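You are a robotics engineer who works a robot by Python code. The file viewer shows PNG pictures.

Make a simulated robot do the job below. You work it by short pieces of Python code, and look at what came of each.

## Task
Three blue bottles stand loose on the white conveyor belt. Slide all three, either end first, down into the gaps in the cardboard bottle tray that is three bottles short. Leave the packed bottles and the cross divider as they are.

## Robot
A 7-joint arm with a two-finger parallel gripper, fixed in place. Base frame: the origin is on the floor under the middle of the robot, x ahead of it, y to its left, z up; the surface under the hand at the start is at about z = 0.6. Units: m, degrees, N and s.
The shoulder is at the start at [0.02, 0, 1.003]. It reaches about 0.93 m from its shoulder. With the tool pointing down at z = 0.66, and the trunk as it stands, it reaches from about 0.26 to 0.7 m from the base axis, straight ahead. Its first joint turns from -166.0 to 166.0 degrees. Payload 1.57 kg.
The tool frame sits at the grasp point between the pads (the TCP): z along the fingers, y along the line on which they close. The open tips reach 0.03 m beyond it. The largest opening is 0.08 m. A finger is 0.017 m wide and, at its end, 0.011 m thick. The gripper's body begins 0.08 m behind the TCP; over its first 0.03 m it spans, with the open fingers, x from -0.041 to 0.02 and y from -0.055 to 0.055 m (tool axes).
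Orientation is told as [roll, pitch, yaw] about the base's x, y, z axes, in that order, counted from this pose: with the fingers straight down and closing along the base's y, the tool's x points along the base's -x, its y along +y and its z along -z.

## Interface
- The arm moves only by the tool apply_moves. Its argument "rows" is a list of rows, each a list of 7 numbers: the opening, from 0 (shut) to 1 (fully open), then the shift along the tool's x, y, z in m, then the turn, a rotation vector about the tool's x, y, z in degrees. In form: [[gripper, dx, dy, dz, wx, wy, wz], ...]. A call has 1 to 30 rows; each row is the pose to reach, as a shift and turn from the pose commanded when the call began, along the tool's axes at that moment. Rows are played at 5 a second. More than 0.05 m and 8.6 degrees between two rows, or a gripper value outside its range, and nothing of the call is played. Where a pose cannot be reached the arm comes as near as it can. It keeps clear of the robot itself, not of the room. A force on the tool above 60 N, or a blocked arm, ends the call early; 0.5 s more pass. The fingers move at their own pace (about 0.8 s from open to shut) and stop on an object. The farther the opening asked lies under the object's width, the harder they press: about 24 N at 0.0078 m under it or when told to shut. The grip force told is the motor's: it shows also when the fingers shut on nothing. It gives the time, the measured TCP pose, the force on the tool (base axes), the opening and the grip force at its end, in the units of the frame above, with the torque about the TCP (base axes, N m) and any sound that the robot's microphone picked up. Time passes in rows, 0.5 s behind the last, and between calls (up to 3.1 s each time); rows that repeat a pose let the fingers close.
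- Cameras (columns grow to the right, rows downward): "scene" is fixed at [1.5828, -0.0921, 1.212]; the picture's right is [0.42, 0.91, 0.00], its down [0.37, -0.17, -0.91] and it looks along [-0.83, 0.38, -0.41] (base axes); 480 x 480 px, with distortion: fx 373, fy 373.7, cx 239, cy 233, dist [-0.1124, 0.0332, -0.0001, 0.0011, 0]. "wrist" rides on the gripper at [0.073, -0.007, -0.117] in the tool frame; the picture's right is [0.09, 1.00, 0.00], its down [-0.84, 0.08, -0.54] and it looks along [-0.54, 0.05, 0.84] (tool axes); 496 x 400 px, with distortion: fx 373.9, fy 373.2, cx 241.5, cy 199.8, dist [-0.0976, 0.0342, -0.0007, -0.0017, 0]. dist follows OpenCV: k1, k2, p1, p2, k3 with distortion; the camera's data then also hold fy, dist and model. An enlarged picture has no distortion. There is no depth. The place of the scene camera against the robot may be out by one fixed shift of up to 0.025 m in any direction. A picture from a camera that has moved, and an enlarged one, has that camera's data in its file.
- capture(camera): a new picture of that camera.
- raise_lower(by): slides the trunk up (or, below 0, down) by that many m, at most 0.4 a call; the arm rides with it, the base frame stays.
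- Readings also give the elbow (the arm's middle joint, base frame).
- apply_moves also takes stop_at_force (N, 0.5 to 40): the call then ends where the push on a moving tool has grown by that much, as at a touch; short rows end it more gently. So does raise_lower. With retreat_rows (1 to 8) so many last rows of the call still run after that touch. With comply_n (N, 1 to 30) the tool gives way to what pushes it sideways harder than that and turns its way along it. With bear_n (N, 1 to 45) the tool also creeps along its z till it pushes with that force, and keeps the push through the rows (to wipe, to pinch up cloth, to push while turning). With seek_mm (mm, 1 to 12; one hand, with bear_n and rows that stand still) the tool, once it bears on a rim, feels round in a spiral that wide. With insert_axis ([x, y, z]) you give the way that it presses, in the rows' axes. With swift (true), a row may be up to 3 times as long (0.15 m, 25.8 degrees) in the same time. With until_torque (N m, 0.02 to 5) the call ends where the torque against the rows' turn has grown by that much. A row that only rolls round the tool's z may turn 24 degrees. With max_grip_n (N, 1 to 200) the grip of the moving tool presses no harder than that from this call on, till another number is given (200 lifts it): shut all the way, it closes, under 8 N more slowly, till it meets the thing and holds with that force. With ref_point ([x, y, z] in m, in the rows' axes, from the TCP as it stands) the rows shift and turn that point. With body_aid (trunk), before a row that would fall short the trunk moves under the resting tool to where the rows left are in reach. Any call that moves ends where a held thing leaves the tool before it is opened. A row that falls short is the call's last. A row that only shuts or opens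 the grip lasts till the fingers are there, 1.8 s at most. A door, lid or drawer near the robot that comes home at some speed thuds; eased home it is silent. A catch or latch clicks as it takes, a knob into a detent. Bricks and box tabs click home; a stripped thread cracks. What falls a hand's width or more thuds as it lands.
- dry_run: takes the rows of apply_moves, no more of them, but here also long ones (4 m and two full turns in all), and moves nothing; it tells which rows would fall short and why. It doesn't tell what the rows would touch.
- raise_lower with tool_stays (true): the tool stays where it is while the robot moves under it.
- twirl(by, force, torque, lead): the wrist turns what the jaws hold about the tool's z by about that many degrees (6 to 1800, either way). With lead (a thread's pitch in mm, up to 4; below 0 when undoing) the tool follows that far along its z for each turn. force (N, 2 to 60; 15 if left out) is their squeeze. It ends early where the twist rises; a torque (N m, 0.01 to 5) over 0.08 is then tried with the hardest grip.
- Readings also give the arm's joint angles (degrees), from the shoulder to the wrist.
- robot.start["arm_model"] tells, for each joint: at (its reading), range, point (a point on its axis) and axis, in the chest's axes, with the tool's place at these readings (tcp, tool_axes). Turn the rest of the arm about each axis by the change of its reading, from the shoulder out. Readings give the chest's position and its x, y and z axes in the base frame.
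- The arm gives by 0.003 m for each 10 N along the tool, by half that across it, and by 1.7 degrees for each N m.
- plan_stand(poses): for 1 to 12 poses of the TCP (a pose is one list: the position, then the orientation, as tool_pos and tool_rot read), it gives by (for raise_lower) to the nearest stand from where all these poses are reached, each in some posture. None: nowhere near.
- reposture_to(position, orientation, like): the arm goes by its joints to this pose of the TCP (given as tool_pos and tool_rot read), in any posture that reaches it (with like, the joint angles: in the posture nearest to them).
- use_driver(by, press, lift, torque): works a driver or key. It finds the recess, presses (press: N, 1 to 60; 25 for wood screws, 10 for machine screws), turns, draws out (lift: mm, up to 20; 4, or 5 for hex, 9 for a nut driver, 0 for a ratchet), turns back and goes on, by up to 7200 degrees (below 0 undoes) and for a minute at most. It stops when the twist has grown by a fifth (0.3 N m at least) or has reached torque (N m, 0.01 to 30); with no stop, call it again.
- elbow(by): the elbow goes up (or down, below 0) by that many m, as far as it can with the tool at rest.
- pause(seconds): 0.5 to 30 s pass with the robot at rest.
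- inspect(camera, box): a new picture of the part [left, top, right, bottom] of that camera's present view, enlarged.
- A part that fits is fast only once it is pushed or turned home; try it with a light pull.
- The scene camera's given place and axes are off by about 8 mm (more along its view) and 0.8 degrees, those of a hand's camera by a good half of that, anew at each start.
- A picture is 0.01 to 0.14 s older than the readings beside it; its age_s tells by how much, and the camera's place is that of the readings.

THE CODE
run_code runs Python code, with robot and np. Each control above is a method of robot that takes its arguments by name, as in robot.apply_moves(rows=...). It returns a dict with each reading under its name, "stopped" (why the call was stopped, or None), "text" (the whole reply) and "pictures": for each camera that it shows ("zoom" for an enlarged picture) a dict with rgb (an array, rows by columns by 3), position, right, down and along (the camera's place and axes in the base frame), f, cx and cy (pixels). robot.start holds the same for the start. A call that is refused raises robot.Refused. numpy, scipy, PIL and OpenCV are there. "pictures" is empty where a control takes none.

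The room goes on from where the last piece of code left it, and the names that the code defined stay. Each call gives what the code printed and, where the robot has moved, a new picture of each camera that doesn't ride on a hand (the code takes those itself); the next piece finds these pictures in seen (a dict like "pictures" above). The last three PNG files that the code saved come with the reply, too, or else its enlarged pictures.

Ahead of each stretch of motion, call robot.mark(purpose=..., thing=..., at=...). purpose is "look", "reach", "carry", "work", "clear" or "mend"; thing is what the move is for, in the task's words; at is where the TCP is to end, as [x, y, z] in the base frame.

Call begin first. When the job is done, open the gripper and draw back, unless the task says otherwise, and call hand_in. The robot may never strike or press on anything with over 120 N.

Request:
begin()

```text
The code runs in /workdir/runs/start0.
t: 0.0
tool_pos: [0.4802, 0.2799, 0.996]
tool_rot: [0.0, 0.0, -0.2]
force: [0.3, 0.4, 0.2]
torque: [-0.01, 0.01, 0.02]
width: 0.08
grasp_force: 0.0
joint angles: [-34.2, 29.3, -4.4, 79.8, 2.3, 70.9, 29.7]
elbow: [0.1923, 0.1119, 1.3001]
trunk travel left (down, up): [-0.183, 0.297]
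chest position: [0.0002, -0.0001, 1.0025]
chest axes: [[1.0, 0.0, 0.0], [0.0, 1.0, 0.0], [0.0, 0.0, 1.0]]
at 0 s; pictures: scene
```

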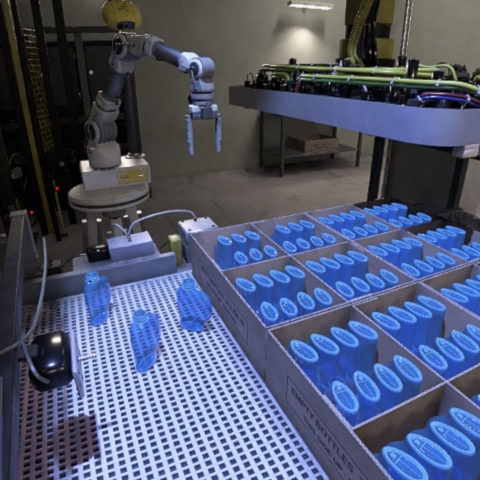

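```python
from PIL import Image
import json
print({k:v for k,v in robot.start.items() if k!='pictures'})
r=robot.capture(camera='wrist')
w0=r['pictures']['wrist']
print({k:v for k,v in w0.items() if k!='rgb'})
Image.fromarray(w0['rgb']).resize((992,800),Image.LANCZOS).save('w0.png')
s0=robot.capture(camera='scene')['pictures']['scene']
print({k:v for k,v in s0.items() if k!='rgb'})
Image.fromarray(s0['rgb']).resize((1200,1200),Image.LANCZOS).save('s0.png')
```

```text
{'stopped': None, 'text': 't: 0.0\ntool_pos: [0.4802, 0.2799, 0.996]\ntool_rot: [0.0, 0.0, -0.2]\nforce: [0.3, 0.4, 0.2]\ntorque: [-0.01, 0.01, 0.02]\nwidth: 0.08\ngrasp_force: 0.0\njoint angles: [-34.2, 29.3, -4.4, 79.8, 2.3, 70.9, 29.7]\nelbow: [0.1923, 0.1119, 1.3001]\ntrunk travel left (down, up): [-0.183, 0.297]\nchest position: [0.0002, -0.0001, 1.0025]\nchest axes: [[1.0, 0.0, 0.0], [0.0, 1.0, 0.0], [0.0, 0.0, 1.0]]', 't': 0.0, 'tool_pos': [0.4802, 0.2799, 0.996], 'tool_rot': [0.0, 0.0, -0.2], 'force': [0.3, 0.4, 0.2], 'torque': [-0.01, 0.01, 0.02], 'width': 0.08, 'grasp_force': 0.0, 'joint angles': [-34.2, 29.3, -4.4, 79.8, 2.3, 70.9, 29.7], 'elbow': [0.1923, 0.1119, 1.3001], 'trunk travel left (down, up)': [-0.183, 0.297], 'chest position': [0.0002, -0.0001, 1.0025], 'chest axes': [[1.0, 0.0, 0.0], [0.0, 1.0, 0.0], [0.0, 0.0, 1.0]], 'arm_model': {'at': [-34.21, 29.35, -4.37, 79.84, 2.26, 70.9, 29.66], 'range': [[-164.0, 164.0], [-84.0, 118.0], [-147.0, 147.0], [2.0, 147.0], [-164.0, 164.0], [-115.0, 115.0], [-172.0, 172.0]], 'point': [[0.02, 0.0, -0.14], [0.02, 0.0, 0.0], [0.0638, 0.0298, 0.0941], [0.192, 0.1138, 0.2971], [0.2903, 0.1714, 0.2938], [0.4802, 0.2795, 0.2181], [0.4802, 0.2795, 0.1481]], 'axis': [[0.0, 0.0, -1.0], [-0.5623, 0.8269, 0.0], [0.4053, 0.2756, 0.8716], [-0.5057, 0.8619, -0.0373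], [0.8211, 0.4676, -0.3273], [-0.4949, 0.8689, 0.0], [0.0, 0.0, -1.0]], 'slides': [False, False, False, False, False, False, False], 'tcp': [0.4802, 0.2795, -0.0069], 'tool_axes': [[-1.0, 0.0, 0.0], [0.0, 1.0, 0.0], [0.0, 0.0, -1.0]]}}
{'position': array([0.4059, 0.2728, 1.113 ]), 'right': array([-0.0925,  0.9958, -0.0011]), 'down': array([0.8367, 0.0783, 0.542 ]), 'along': array([ 0.5397,  0.0492, -0.8404]), 'f': 373.9, 'cx': 241.5, 'cy': 199.8, 'fy': 373.2, 'dist': array([-0.0976,  0.0342, -0.0007, -0.0017,  0.    ]), 'model': 'radial', 'age_s': 0.039}
{'position': array([ 1.5828, -0.0921,  1.212 ]), 'right': array([0.4153, 0.9097, 0.    ]), 'down': array([ 0.3703, -0.169 , -0.9134]), 'along': array([-0.8309,  0.3793, -0.407 ]), 'f': 373.0, 'cx': 239.0, 'cy': 233.0, 'fy': 373.7, 'dist': array([-1.124e-01,  3.320e-02, -1.000e-04,  1.100e-03,  0.000e+00]), 'model': 'radial', 'age_s': 0.065}
at 0 s; pictures: w0.png, s0.png
```

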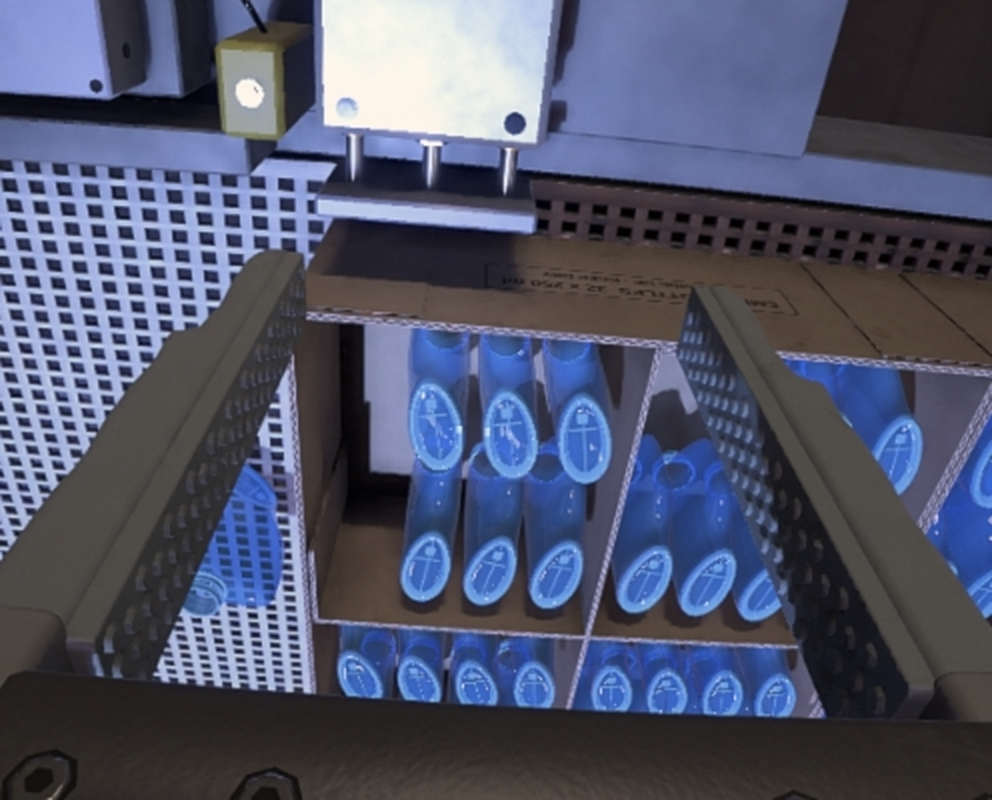

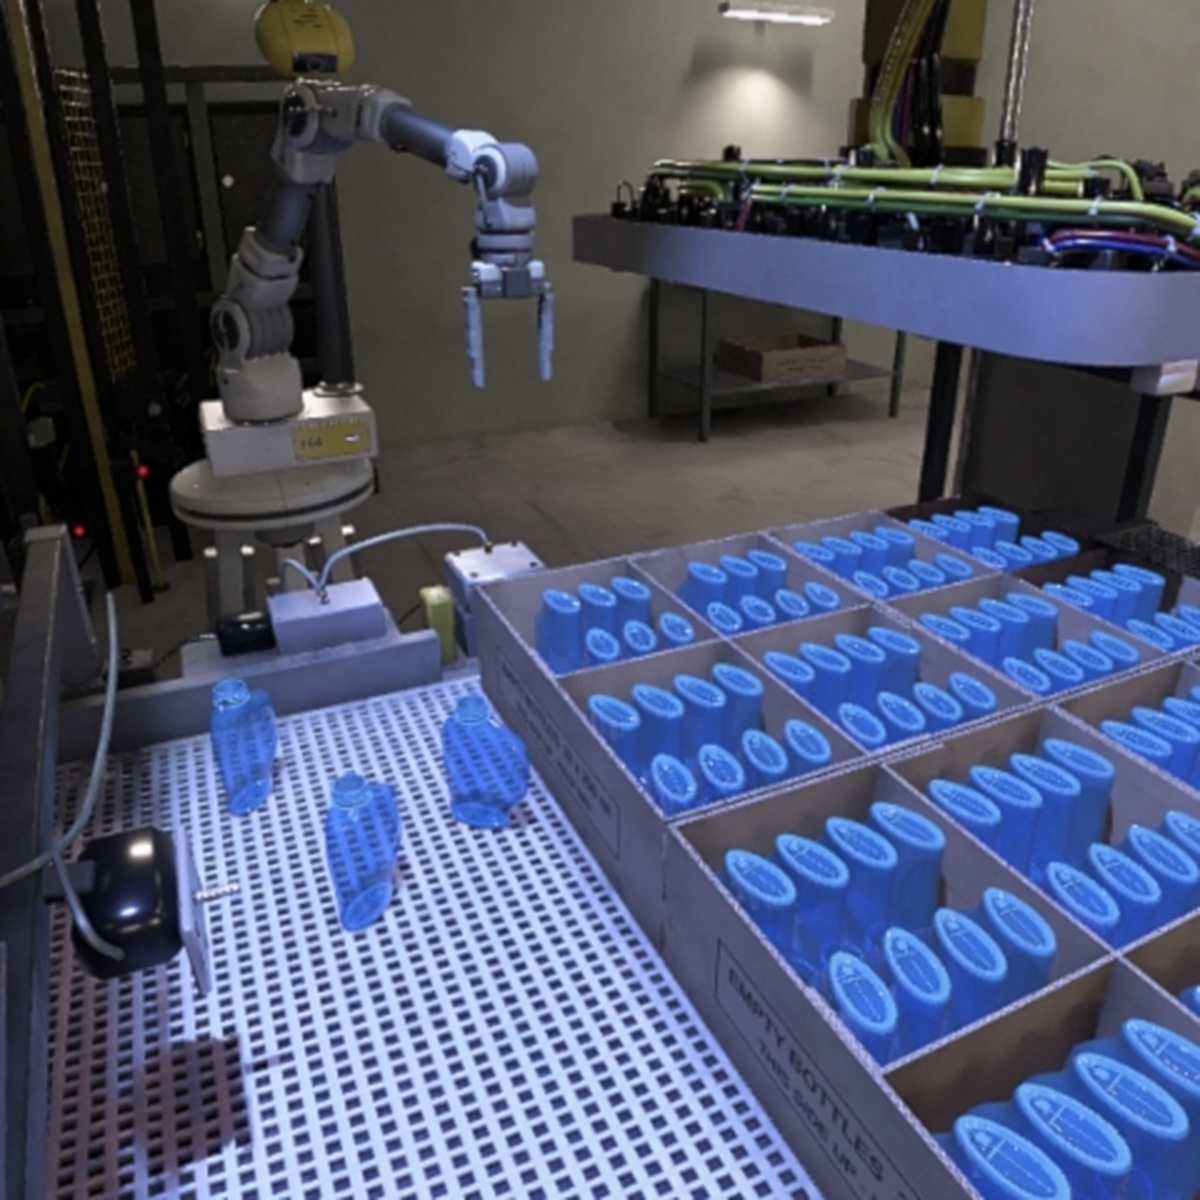

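```python
def insp(cam,box,name=None,size=None):
    r=robot.inspect(camera=cam,box=box)
    p=r['pictures']['zoom']
    if name:
        im=Image.fromarray(p['rgb'])
        if size: im=im.resize((size,int(size*im.height/im.width)),Image.LANCZOS)
        im.save(name)
    print(name,p['rgb'].shape,{k:v for k,v in p.items() if k!='rgb'})
    return p
z1=insp('scene',[180,190,360,340],'z1.png',1100)
z2=insp('scene',[70,250,230,390],'z2.png',1100)
z3=insp('wrist',[130,140,410,360],'z3.png',1100)
```

```text
z1.png (480, 480, 3) {'position': array([ 1.5828, -0.0921,  1.212 ]), 'right': array([0.4153, 0.9097, 0.    ]), 'down': array([ 0.3703, -0.169 , -0.9134]), 'along': array([-0.8309,  0.3793, -0.407 ]), 'f': 977.8, 'cx': 156.6, 'cy': 154.0, 'age_s': 0.065}
z2.png (480, 480, 3) {'position': array([ 1.5828, -0.0921,  1.212 ]), 'right': array([0.4153, 0.9097, 0.    ]), 'down': array([ 0.3703, -0.169 , -0.9134]), 'along': array([-0.8309,  0.3793, -0.407 ]), 'f': 1068.4, 'cx': 505.7, 'cy': -18.7, 'age_s': 0.065}
z3.png (394, 496, 3) {'position': array([0.4059, 0.2728, 1.113 ]), 'right': array([-0.0925,  0.9958, -0.0011]), 'down': array([0.8367, 0.0783, 0.542 ]), 'along': array([ 0.5397,  0.0492, -0.8404]), 'f': 640.8, 'cx': 195.5, 'cy': 106.5, 'age_s': 0.039}
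at 0 s; pictures: z1.png, z2.png, z3.png
```

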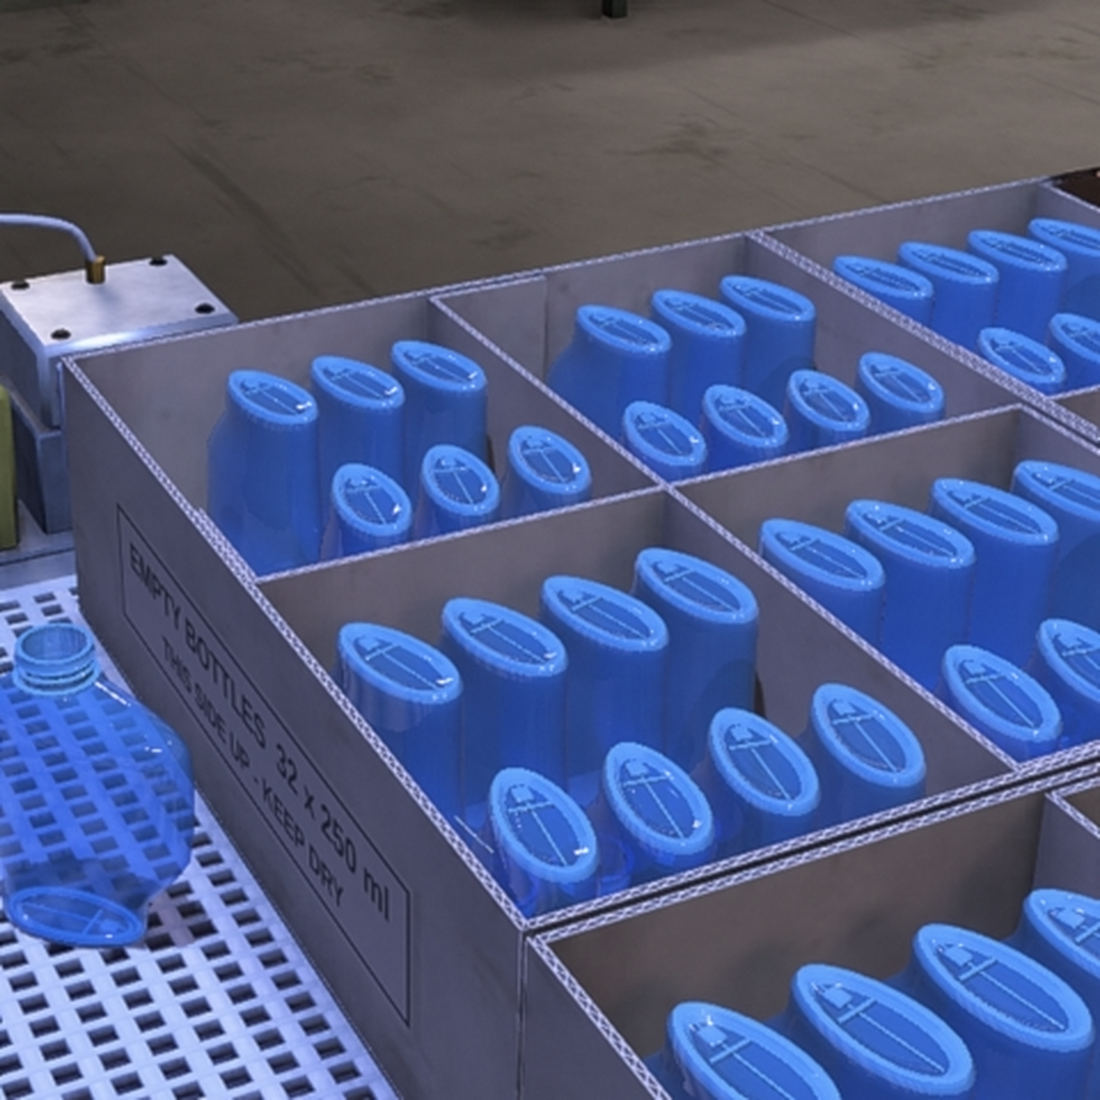

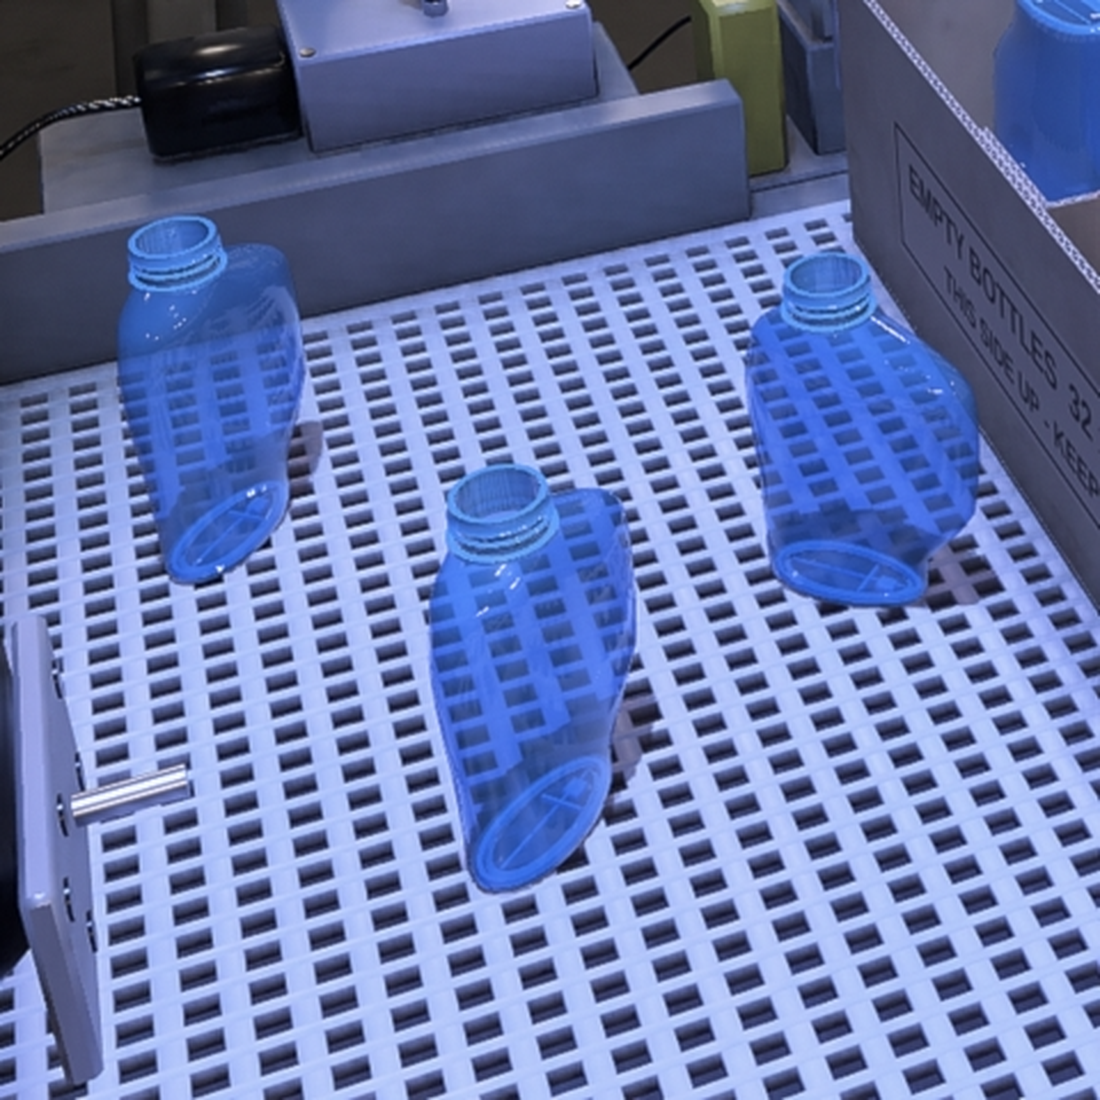

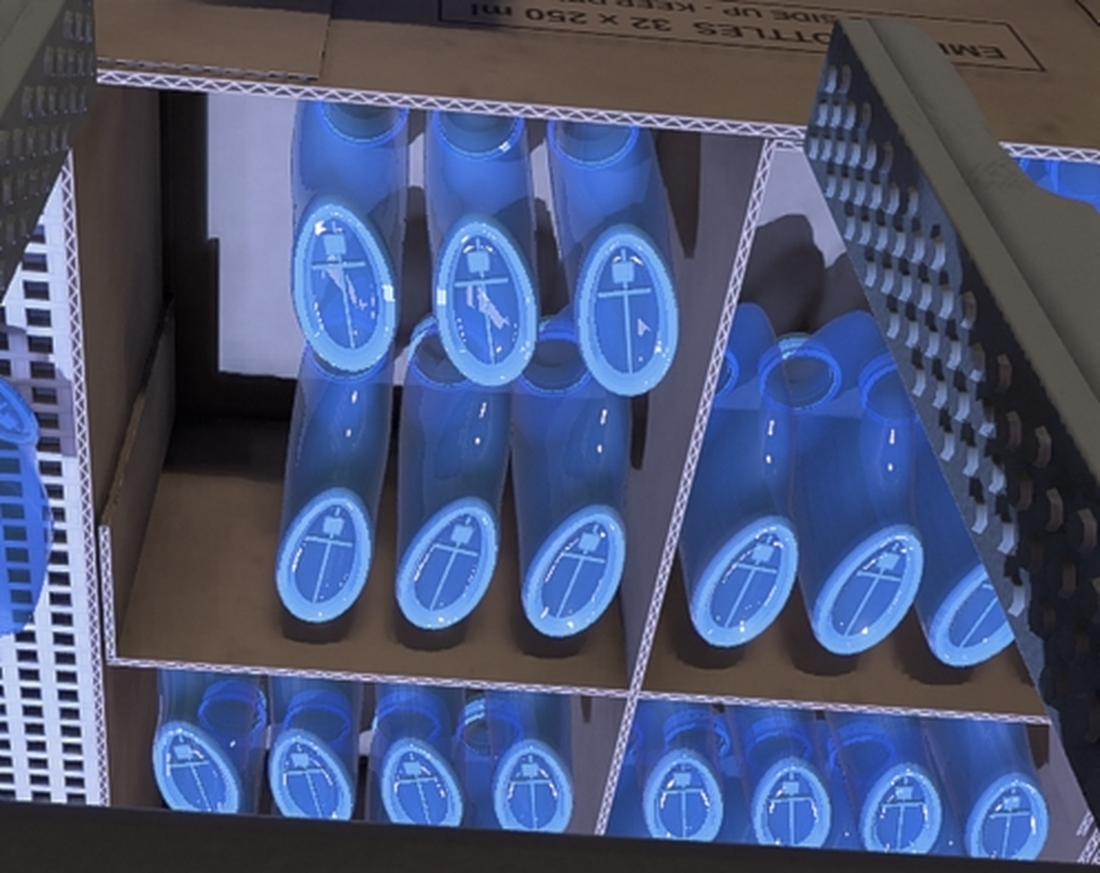

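```python
zb1=insp('scene',[60,260,140,340],'zb1.png',960)
zb2=insp('scene',[105,300,185,380],'zb2.png',960)
zb3=insp('scene',[155,265,235,345],'zb3.png',960)
```

```text
zb1.png (480, 480, 3) {'position': array([ 1.5828, -0.0921,  1.212 ]), 'right': array([0.4153, 0.9097, 0.    ]), 'down': array([ 0.3703, -0.169 , -0.9134]), 'along': array([-0.8309,  0.3793, -0.407 ]), 'f': 2089.5, 'cx': 1039.8, 'cy': -146.3, 'age_s': 0.065}
zb2.png (480, 480, 3) {'position': array([ 1.5828, -0.0921,  1.212 ]), 'right': array([0.4153, 0.9097, 0.    ]), 'down': array([ 0.3703, -0.169 , -0.9134]), 'along': array([-0.8309,  0.3793, -0.407 ]), 'f': 2123.1, 'cx': 788.8, 'cy': -383.0, 'age_s': 0.065}
zb3.png (480, 480, 3) {'position': array([ 1.5828, -0.0921,  1.212 ]), 'right': array([0.4153, 0.9097, 0.    ]), 'down': array([ 0.3703, -0.169 , -0.9134]), 'along': array([-0.8309,  0.3793, -0.407 ]), 'f': 2191.1, 'cx': 502.5, 'cy': -187.9, 'age_s': 0.065}
at 0 s; pictures: zb1.png, zb2.png, zb3.png
```

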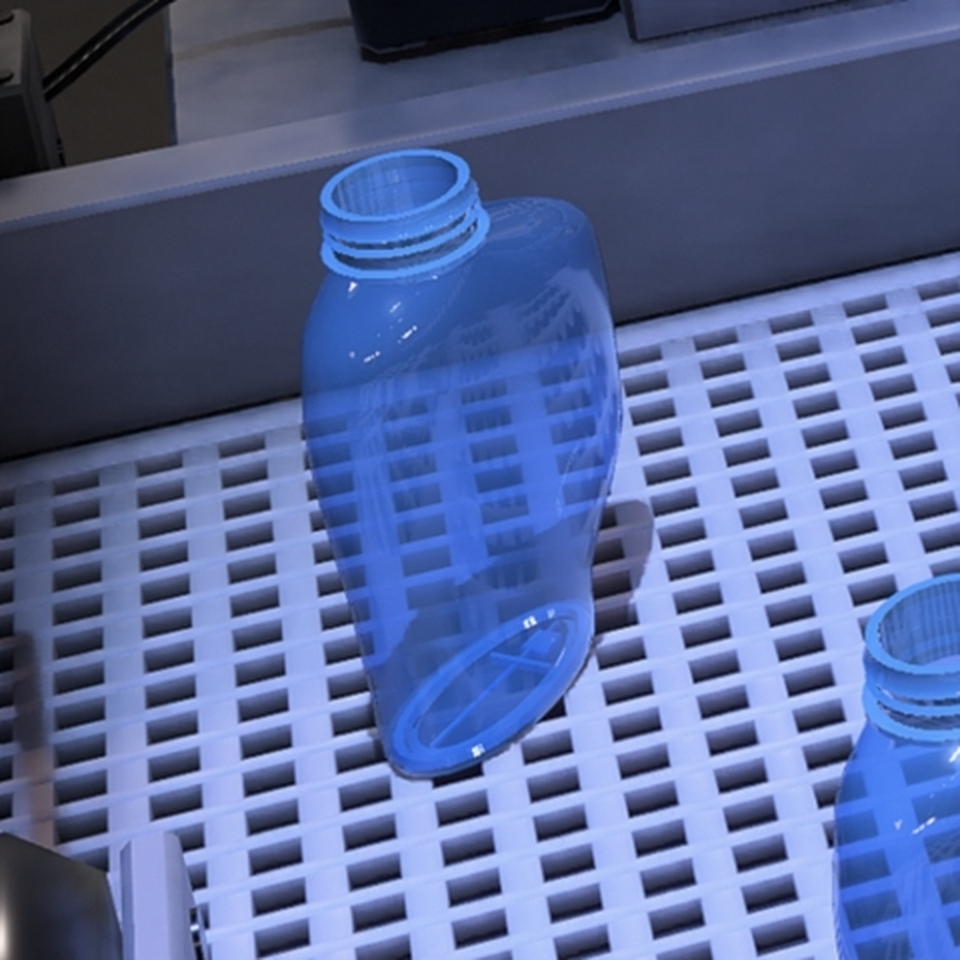

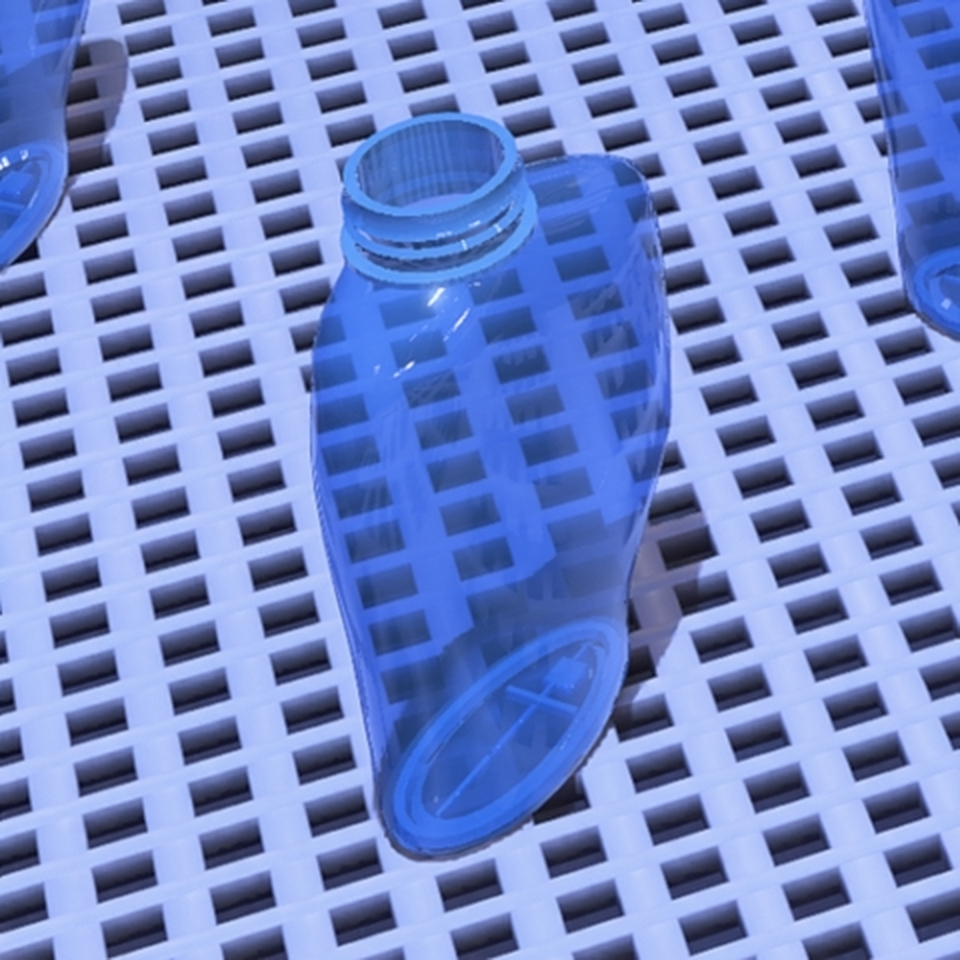

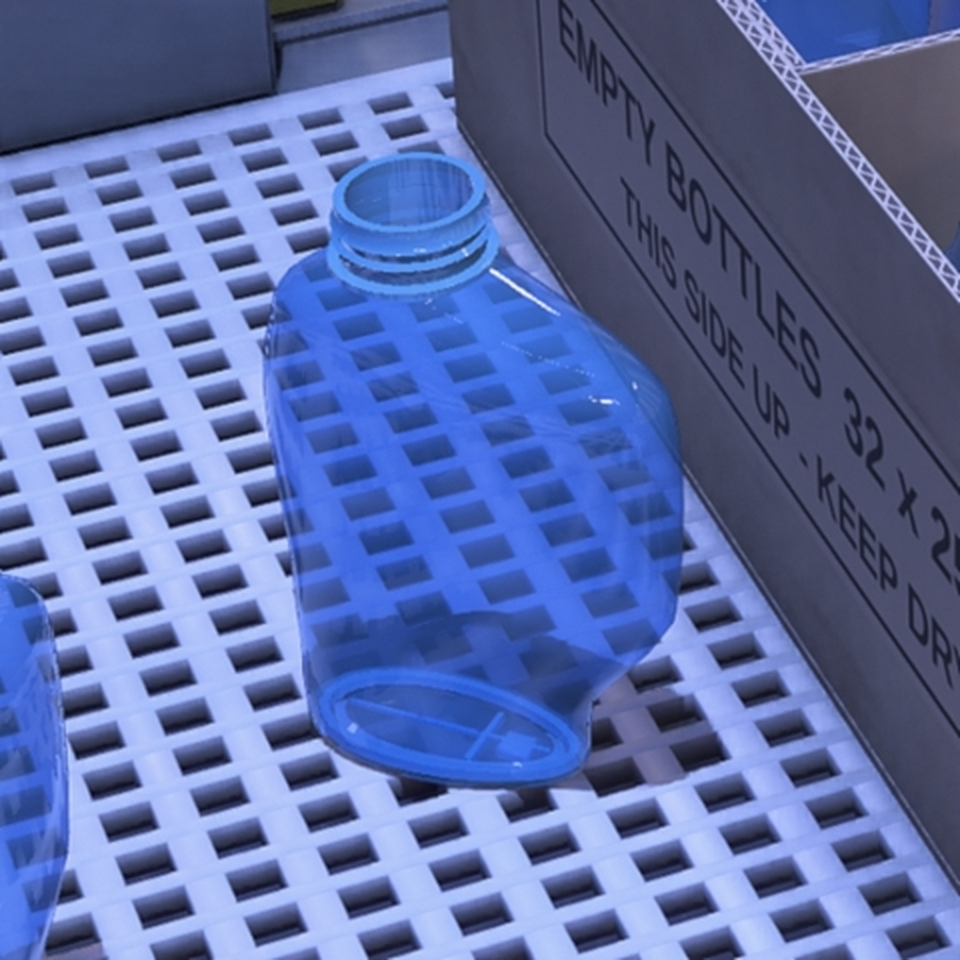

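```python
import cv2
from scipy.spatial.transform import Rotation as Rot
from scipy.optimize import least_squares
def Rcam(p):
    M=np.array([p['right'],p['down'],p['along']],float)
    U,S,Vt=np.linalg.svd(M); return U@Vt
def ray(p,u,v,scale=1.0):
    u=(u+0.5)/scale-0.5; v=(v+0.5)/scale-0.5
    fy=p.get('fy',p['f'])
    if 'dist' in p:
        K=np.array([[p['f'],0,p['cx']],[0,fy,p['cy']],[0,0,1]])
        x,y=cv2.undistortPointsIter(np.array([[[u,v]]],float),K,np.array(p['dist']),None,None,(3,50,1e-9))[0,0]
    else: x=(u-p['cx'])/p['f']; y=(v-p['cy'])/fy
    d=Rcam(p).T@np.array([x,y,1.]); return np.array(p['position'],float),d/np.linalg.norm(d)
def onz(p,u,v,z,scale=1.0):
    o,d=ray(p,u,v,scale); return o+d*(z-o[2])/d[2]
def proj(p,X,scale=1.0):
    X=np.atleast_2d(X); c=(X-np.array(p['position']))@Rcam(p).T
    x=c[:,0]/c[:,2]; y=c[:,1]/c[:,2]
    if 'dist' in p:
        k1,k2,p1,p2,k3=p['dist']; r2=x*x+y*y; k=1+k1*r2+k2*r2**2+k3*r2**3
        x,y=x*k+2*p1*x*y+p2*(r2+2*x*x), y*k+p1*(r2+2*y*y)+2*p2*x*y
    uv=np.c_[x*p['f']+p['cx'],y*p.get('fy',p['f'])+p['cy']]
    return (uv+0.5)*scale-0.5
def tri(rays):
    A=np.zeros((3,3));b=np.zeros(3)
    for o,d in rays:
        M=np.eye(3)-np.outer(d,d);A+=M;b+=M@o
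    X=np.linalg.solve(A,b)
    return X,[np.linalg.norm(np.cross(X-o,d)) for o,d in rays]
np.set_printoptions(precision=4,suppress=True)
zg=insp('scene',[165,85,245,165],'zg.png',960)
zt1=insp('scene',[185,205,295,315],'zt1.png',960)
zt2=insp('scene',[245,185,355,295],'zt2.png',960)
```

```text
zg.png (480, 480, 3) {'position': array([ 1.5828, -0.0921,  1.212 ]), 'right': array([0.4153, 0.9097, 0.    ]), 'down': array([ 0.3703, -0.169 , -0.9134]), 'along': array([-0.8309,  0.3793, -0.407 ]), 'f': 2157.8, 'cx': 441.5, 'cy': 873.7, 'age_s': 0.065}
zt1.png (480, 480, 3) {'position': array([ 1.5828, -0.0921,  1.212 ]), 'right': array([0.4153, 0.9097, 0.    ]), 'down': array([ 0.3703, -0.169 , -0.9134]), 'along': array([-0.8309,  0.3793, -0.407 ]), 'f': 1614.8, 'cx': 235.6, 'cy': 122.1, 'age_s': 0.065}
zt2.png (480, 480, 3) {'position': array([ 1.5828, -0.0921,  1.212 ]), 'right': array([0.4153, 0.9097, 0.    ]), 'down': array([ 0.3703, -0.169 , -0.9134]), 'along': array([-0.8309,  0.3793, -0.407 ]), 'f': 1605.7, 'cx': -25.8, 'cy': 209.2, 'age_s': 0.065}
at 0 s; pictures: zg.png, zt1.png, zt2.png
```

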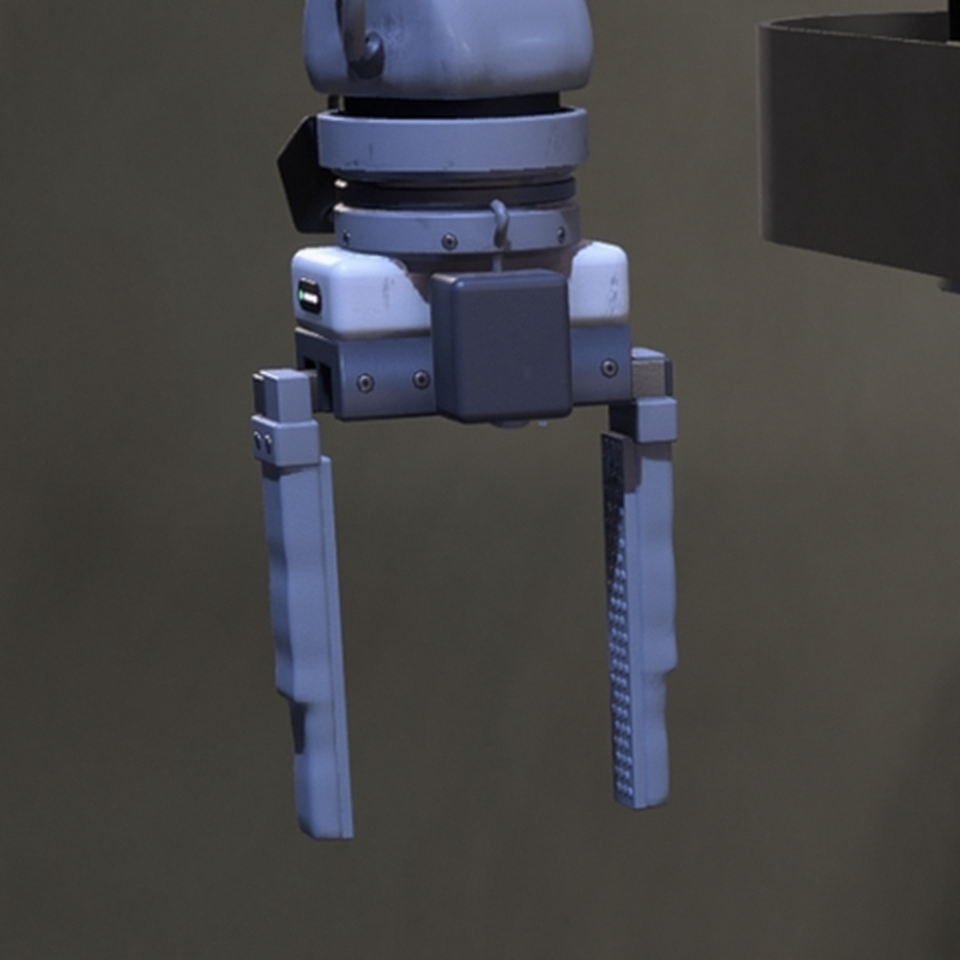

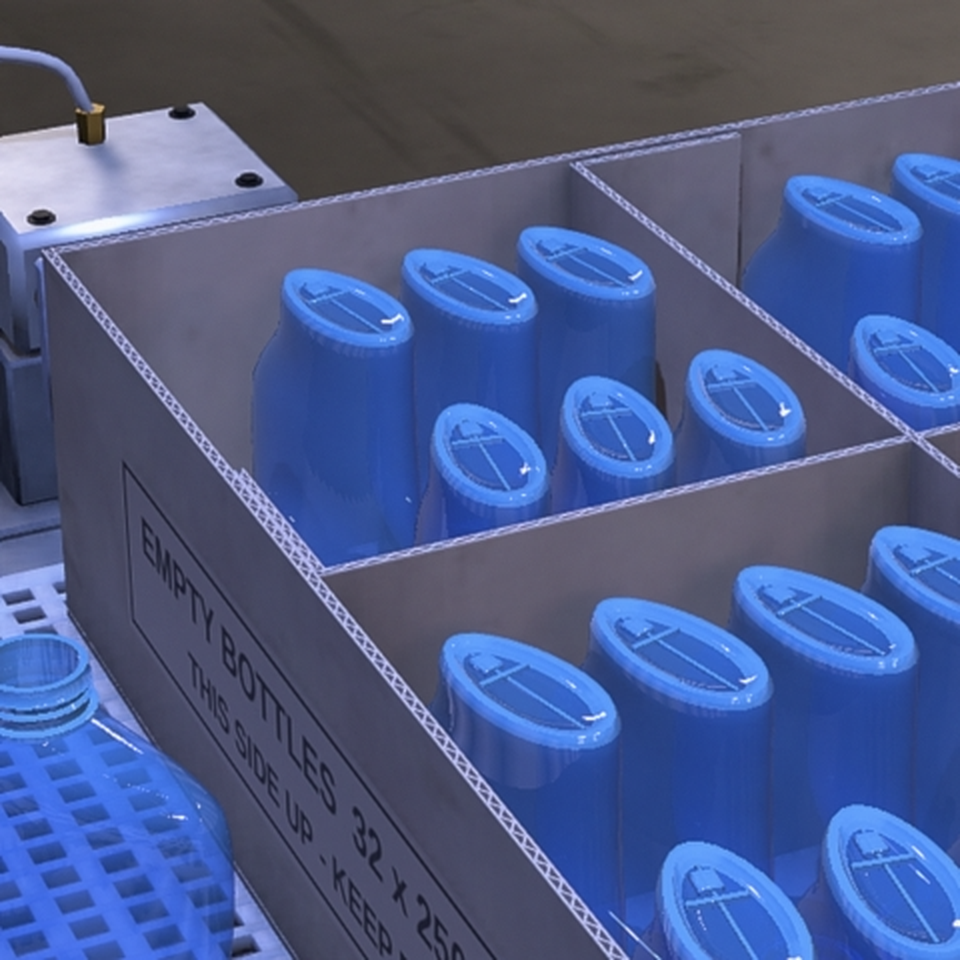

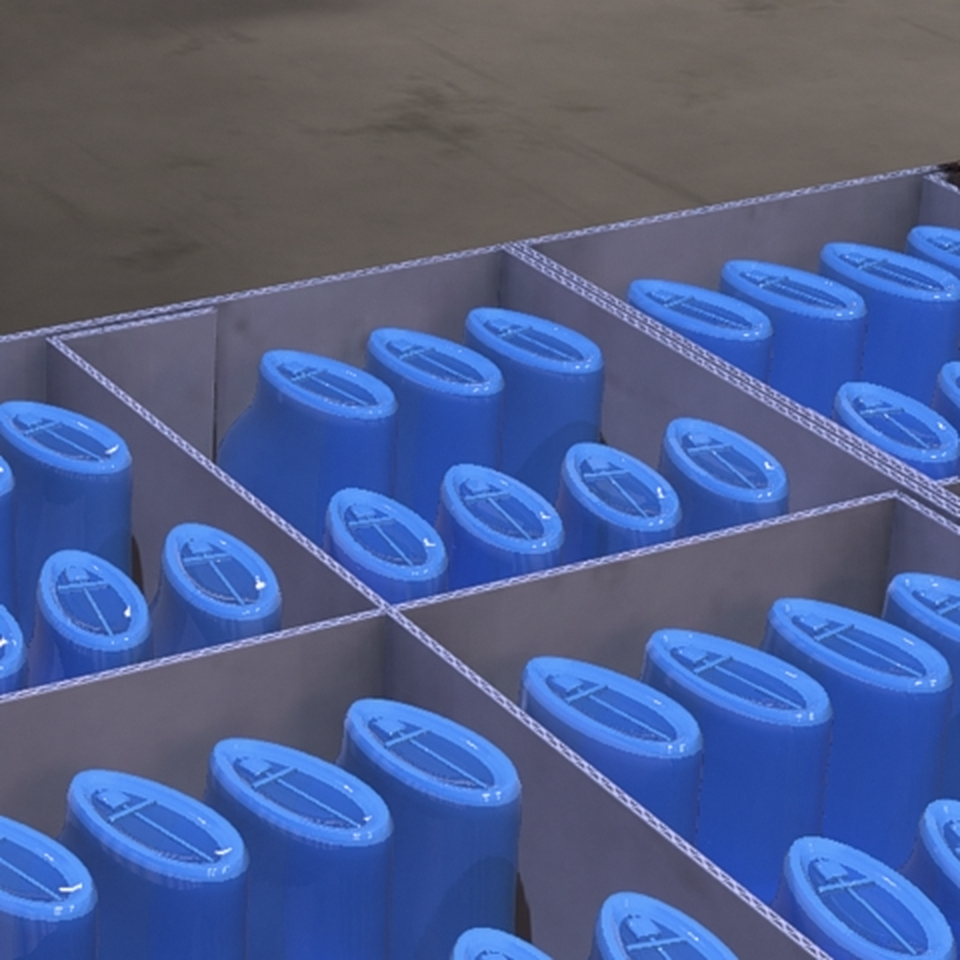

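```python
zw1=insp('wrist',[130,140,280,260],'zw1.png',992)
zw2=insp('wrist',[130,230,280,350],'zw2.png',992)
zw3=insp('wrist',[255,150,480,330],'zw3.png',992)
```

```text
zw1.png (394, 496, 3) {'position': array([0.4059, 0.2728, 1.113 ]), 'right': array([-0.0925,  0.9958, -0.0011]), 'down': array([0.8367, 0.0783, 0.542 ]), 'along': array([ 0.5397,  0.0492, -0.8404]), 'f': 1213.8, 'cx': 367.8, 'cy': 196.3, 'age_s': 0.039}
zw2.png (394, 496, 3) {'position': array([0.4059, 0.2728, 1.113 ]), 'right': array([-0.0925,  0.9958, -0.0011]), 'down': array([0.8367, 0.0783, 0.542 ]), 'along': array([ 0.5397,  0.0492, -0.8404]), 'f': 1191.4, 'cx': 366.8, 'cy': -96.8, 'age_s': 0.039}
zw3.png (394, 496, 3) {'position': array([0.4059, 0.2728, 1.113 ]), 'right': array([-0.0925,  0.9958, -0.0011]), 'down': array([0.8367, 0.0783, 0.542 ]), 'along': array([ 0.5397,  0.0492, -0.8404]), 'f': 780.1, 'cx': -28.0, 'cy': 107.9, 'age_s': 0.039}
at 0 s; pictures: zw1.png, zw2.png, zw3.png
```

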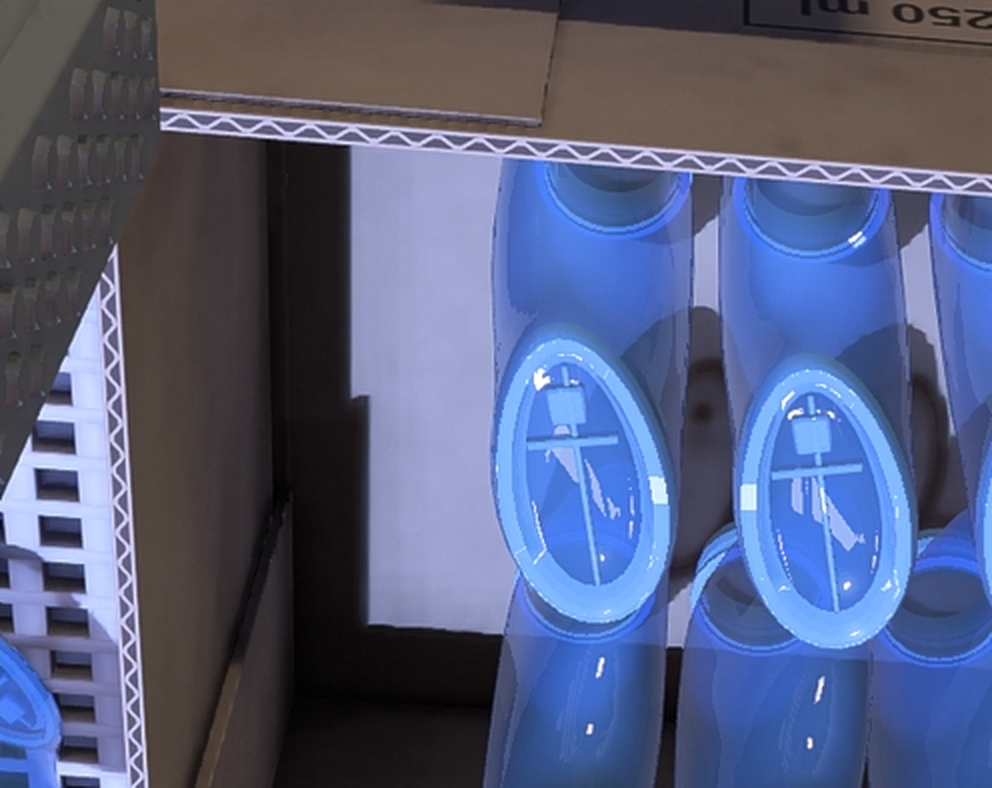

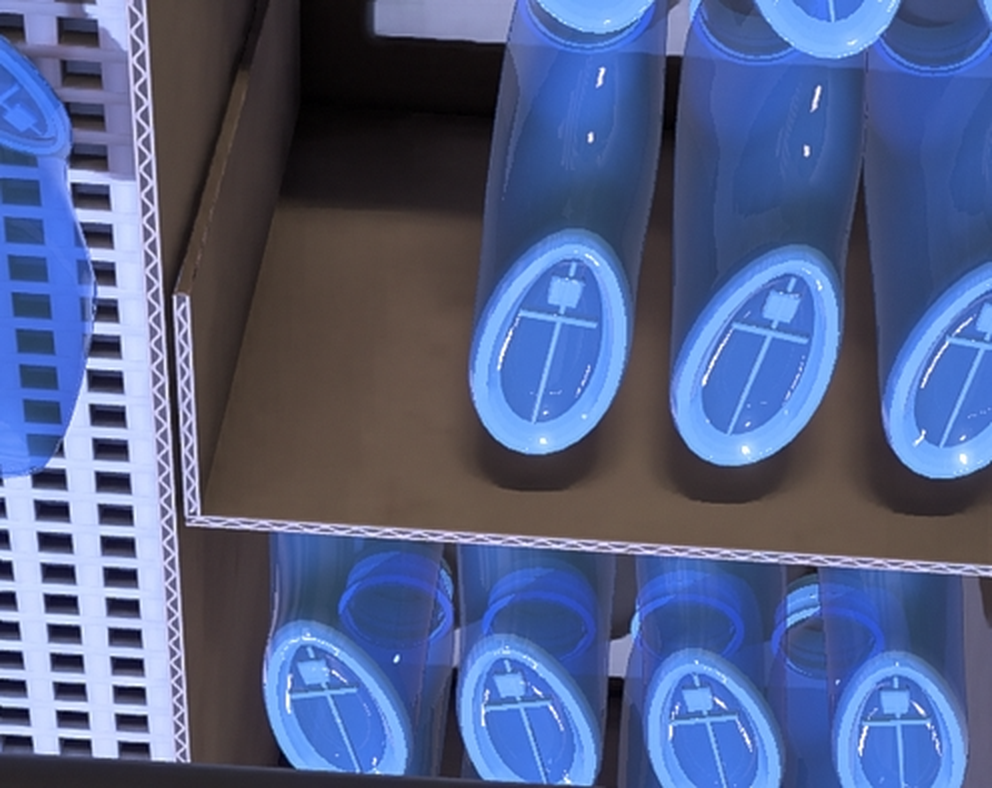

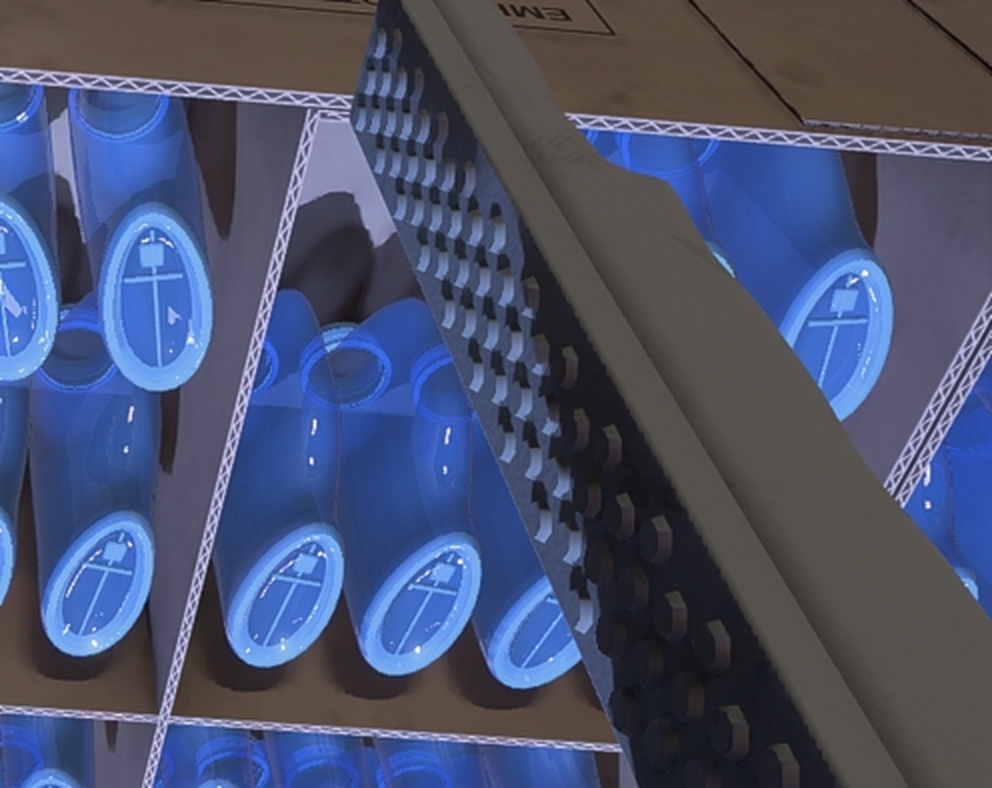

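```python
pairs={'P1':((zt1,324,572),(zw2,193,520)),'P2':((zt1,241,471),(zw2,181,296)),'P3':((zt1,915,436),(zw3,165,719)),'P4':((zt1,576,166),(zw3,313,115)),
'a1':((zt1,330,297),(zw1,575,441)),'a2':((zt1,452,277),(zw1,819,470)),'a3':((zt1,570,254),(zw3,154,279)),
'b1':((zt1,482,443),(zw2,558,319)),'b2':((zt1,609,415),(zw2,772,333)),'b3':((zt1,736,387),(zw3,107,570)),
's1':((zt1,40,217),(w0,346,106)),'s2':((zt1,249,180),(w0,514,123))}
for k,v in pairs.items():
    X,e=tri([ray(p,u,vv,2) for p,u,vv in v]); print(k,X,np.round(e,4))
T=np.array([0.4802,0.2799,0.996])
tips=np.array([T+[sx*0.0085,sy*0.04,-0.03] for sy in(-1,1) for sx in (-1,1)])
print(proj(zg,tips,2)); print(proj(w0,tips,2))
zf1=insp('wrist',[100,110,200,190],'zf1.png',992)
zf2=insp('wrist',[310,120,410,200],'zf2.png',992)
print(proj(zf1,tips,2),proj(zf2,tips,2))
```

```text
P1 [0.8377 0.1963 0.754 ] [0.0052 0.0052]
P2 [0.7696 0.1965 0.7536] [0.0058 0.0058]
P3 [0.8386 0.3929 0.754 ] [0.0042 0.0042]
P4 [0.5993 0.3935 0.7525] [0.0056 0.0056]
a1 [0.6558 0.2717 0.748 ] [0.006 0.006]
a2 [0.6585 0.3163 0.7476] [0.0058 0.0058]
a3 [0.6592 0.3615 0.7476] [0.0058 0.0058]
b1 [0.7753 0.2742 0.7479] [0.0056 0.0056]
b2 [0.7752 0.3191 0.7478] [0.0049 0.0049]
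b3 [0.7755 0.3645 0.7479] [0.005 0.005]
s1 [0.49   0.2183 0.7233] [0.0077 0.0077]
s2 [0.4911 0.3029 0.7226] [0.0075 0.0075]
[[284.9673 836.0725]
 [304.3581 848.6568]
 [566.6039 810.0628]
 [588.9032 822.0043]]
[[301.0114 272.104 ]
 [303.6806 342.2846]
 [671.6797 304.0834]
 [655.1624 370.9221]]
zf1.png (394, 496, 3) {'position': array([0.4059, 0.2728, 1.113 ]), 'right': array([-0.0925,  0.9958, -0.0011]), 'down': array([0.8367, 0.0783, 0.542 ]), 'along': array([ 0.5397,  0.0492, -0.8404]), 'f': 1806.4, 'cx': 695.6, 'cy': 441.8, 'age_s': 0.039}
zf2.png (394, 496, 3) {'position': array([0.4059, 0.2728, 1.113 ]), 'right': array([-0.0925,  0.9958, -0.0011]), 'down': array([0.8367, 0.0783, 0.542 ]), 'along': array([ 0.5397,  0.0492, -0.8404]), 'f': 1781.2, 'cx': -327.7, 'cy': 391.4, 'age_s': 0.039}
[[ 503.9961  260.1415]
 [ 518.7922  602.9525]
 [2309.036   415.6263]
 [2226.377   742.1594]] [[-1530.22     168.046 ]
 [-1515.6304   506.0747]
 [  249.6388   321.3617]
 [  168.1329   643.3396]]
at 0 s; pictures: zf1.png, zf2.png
```

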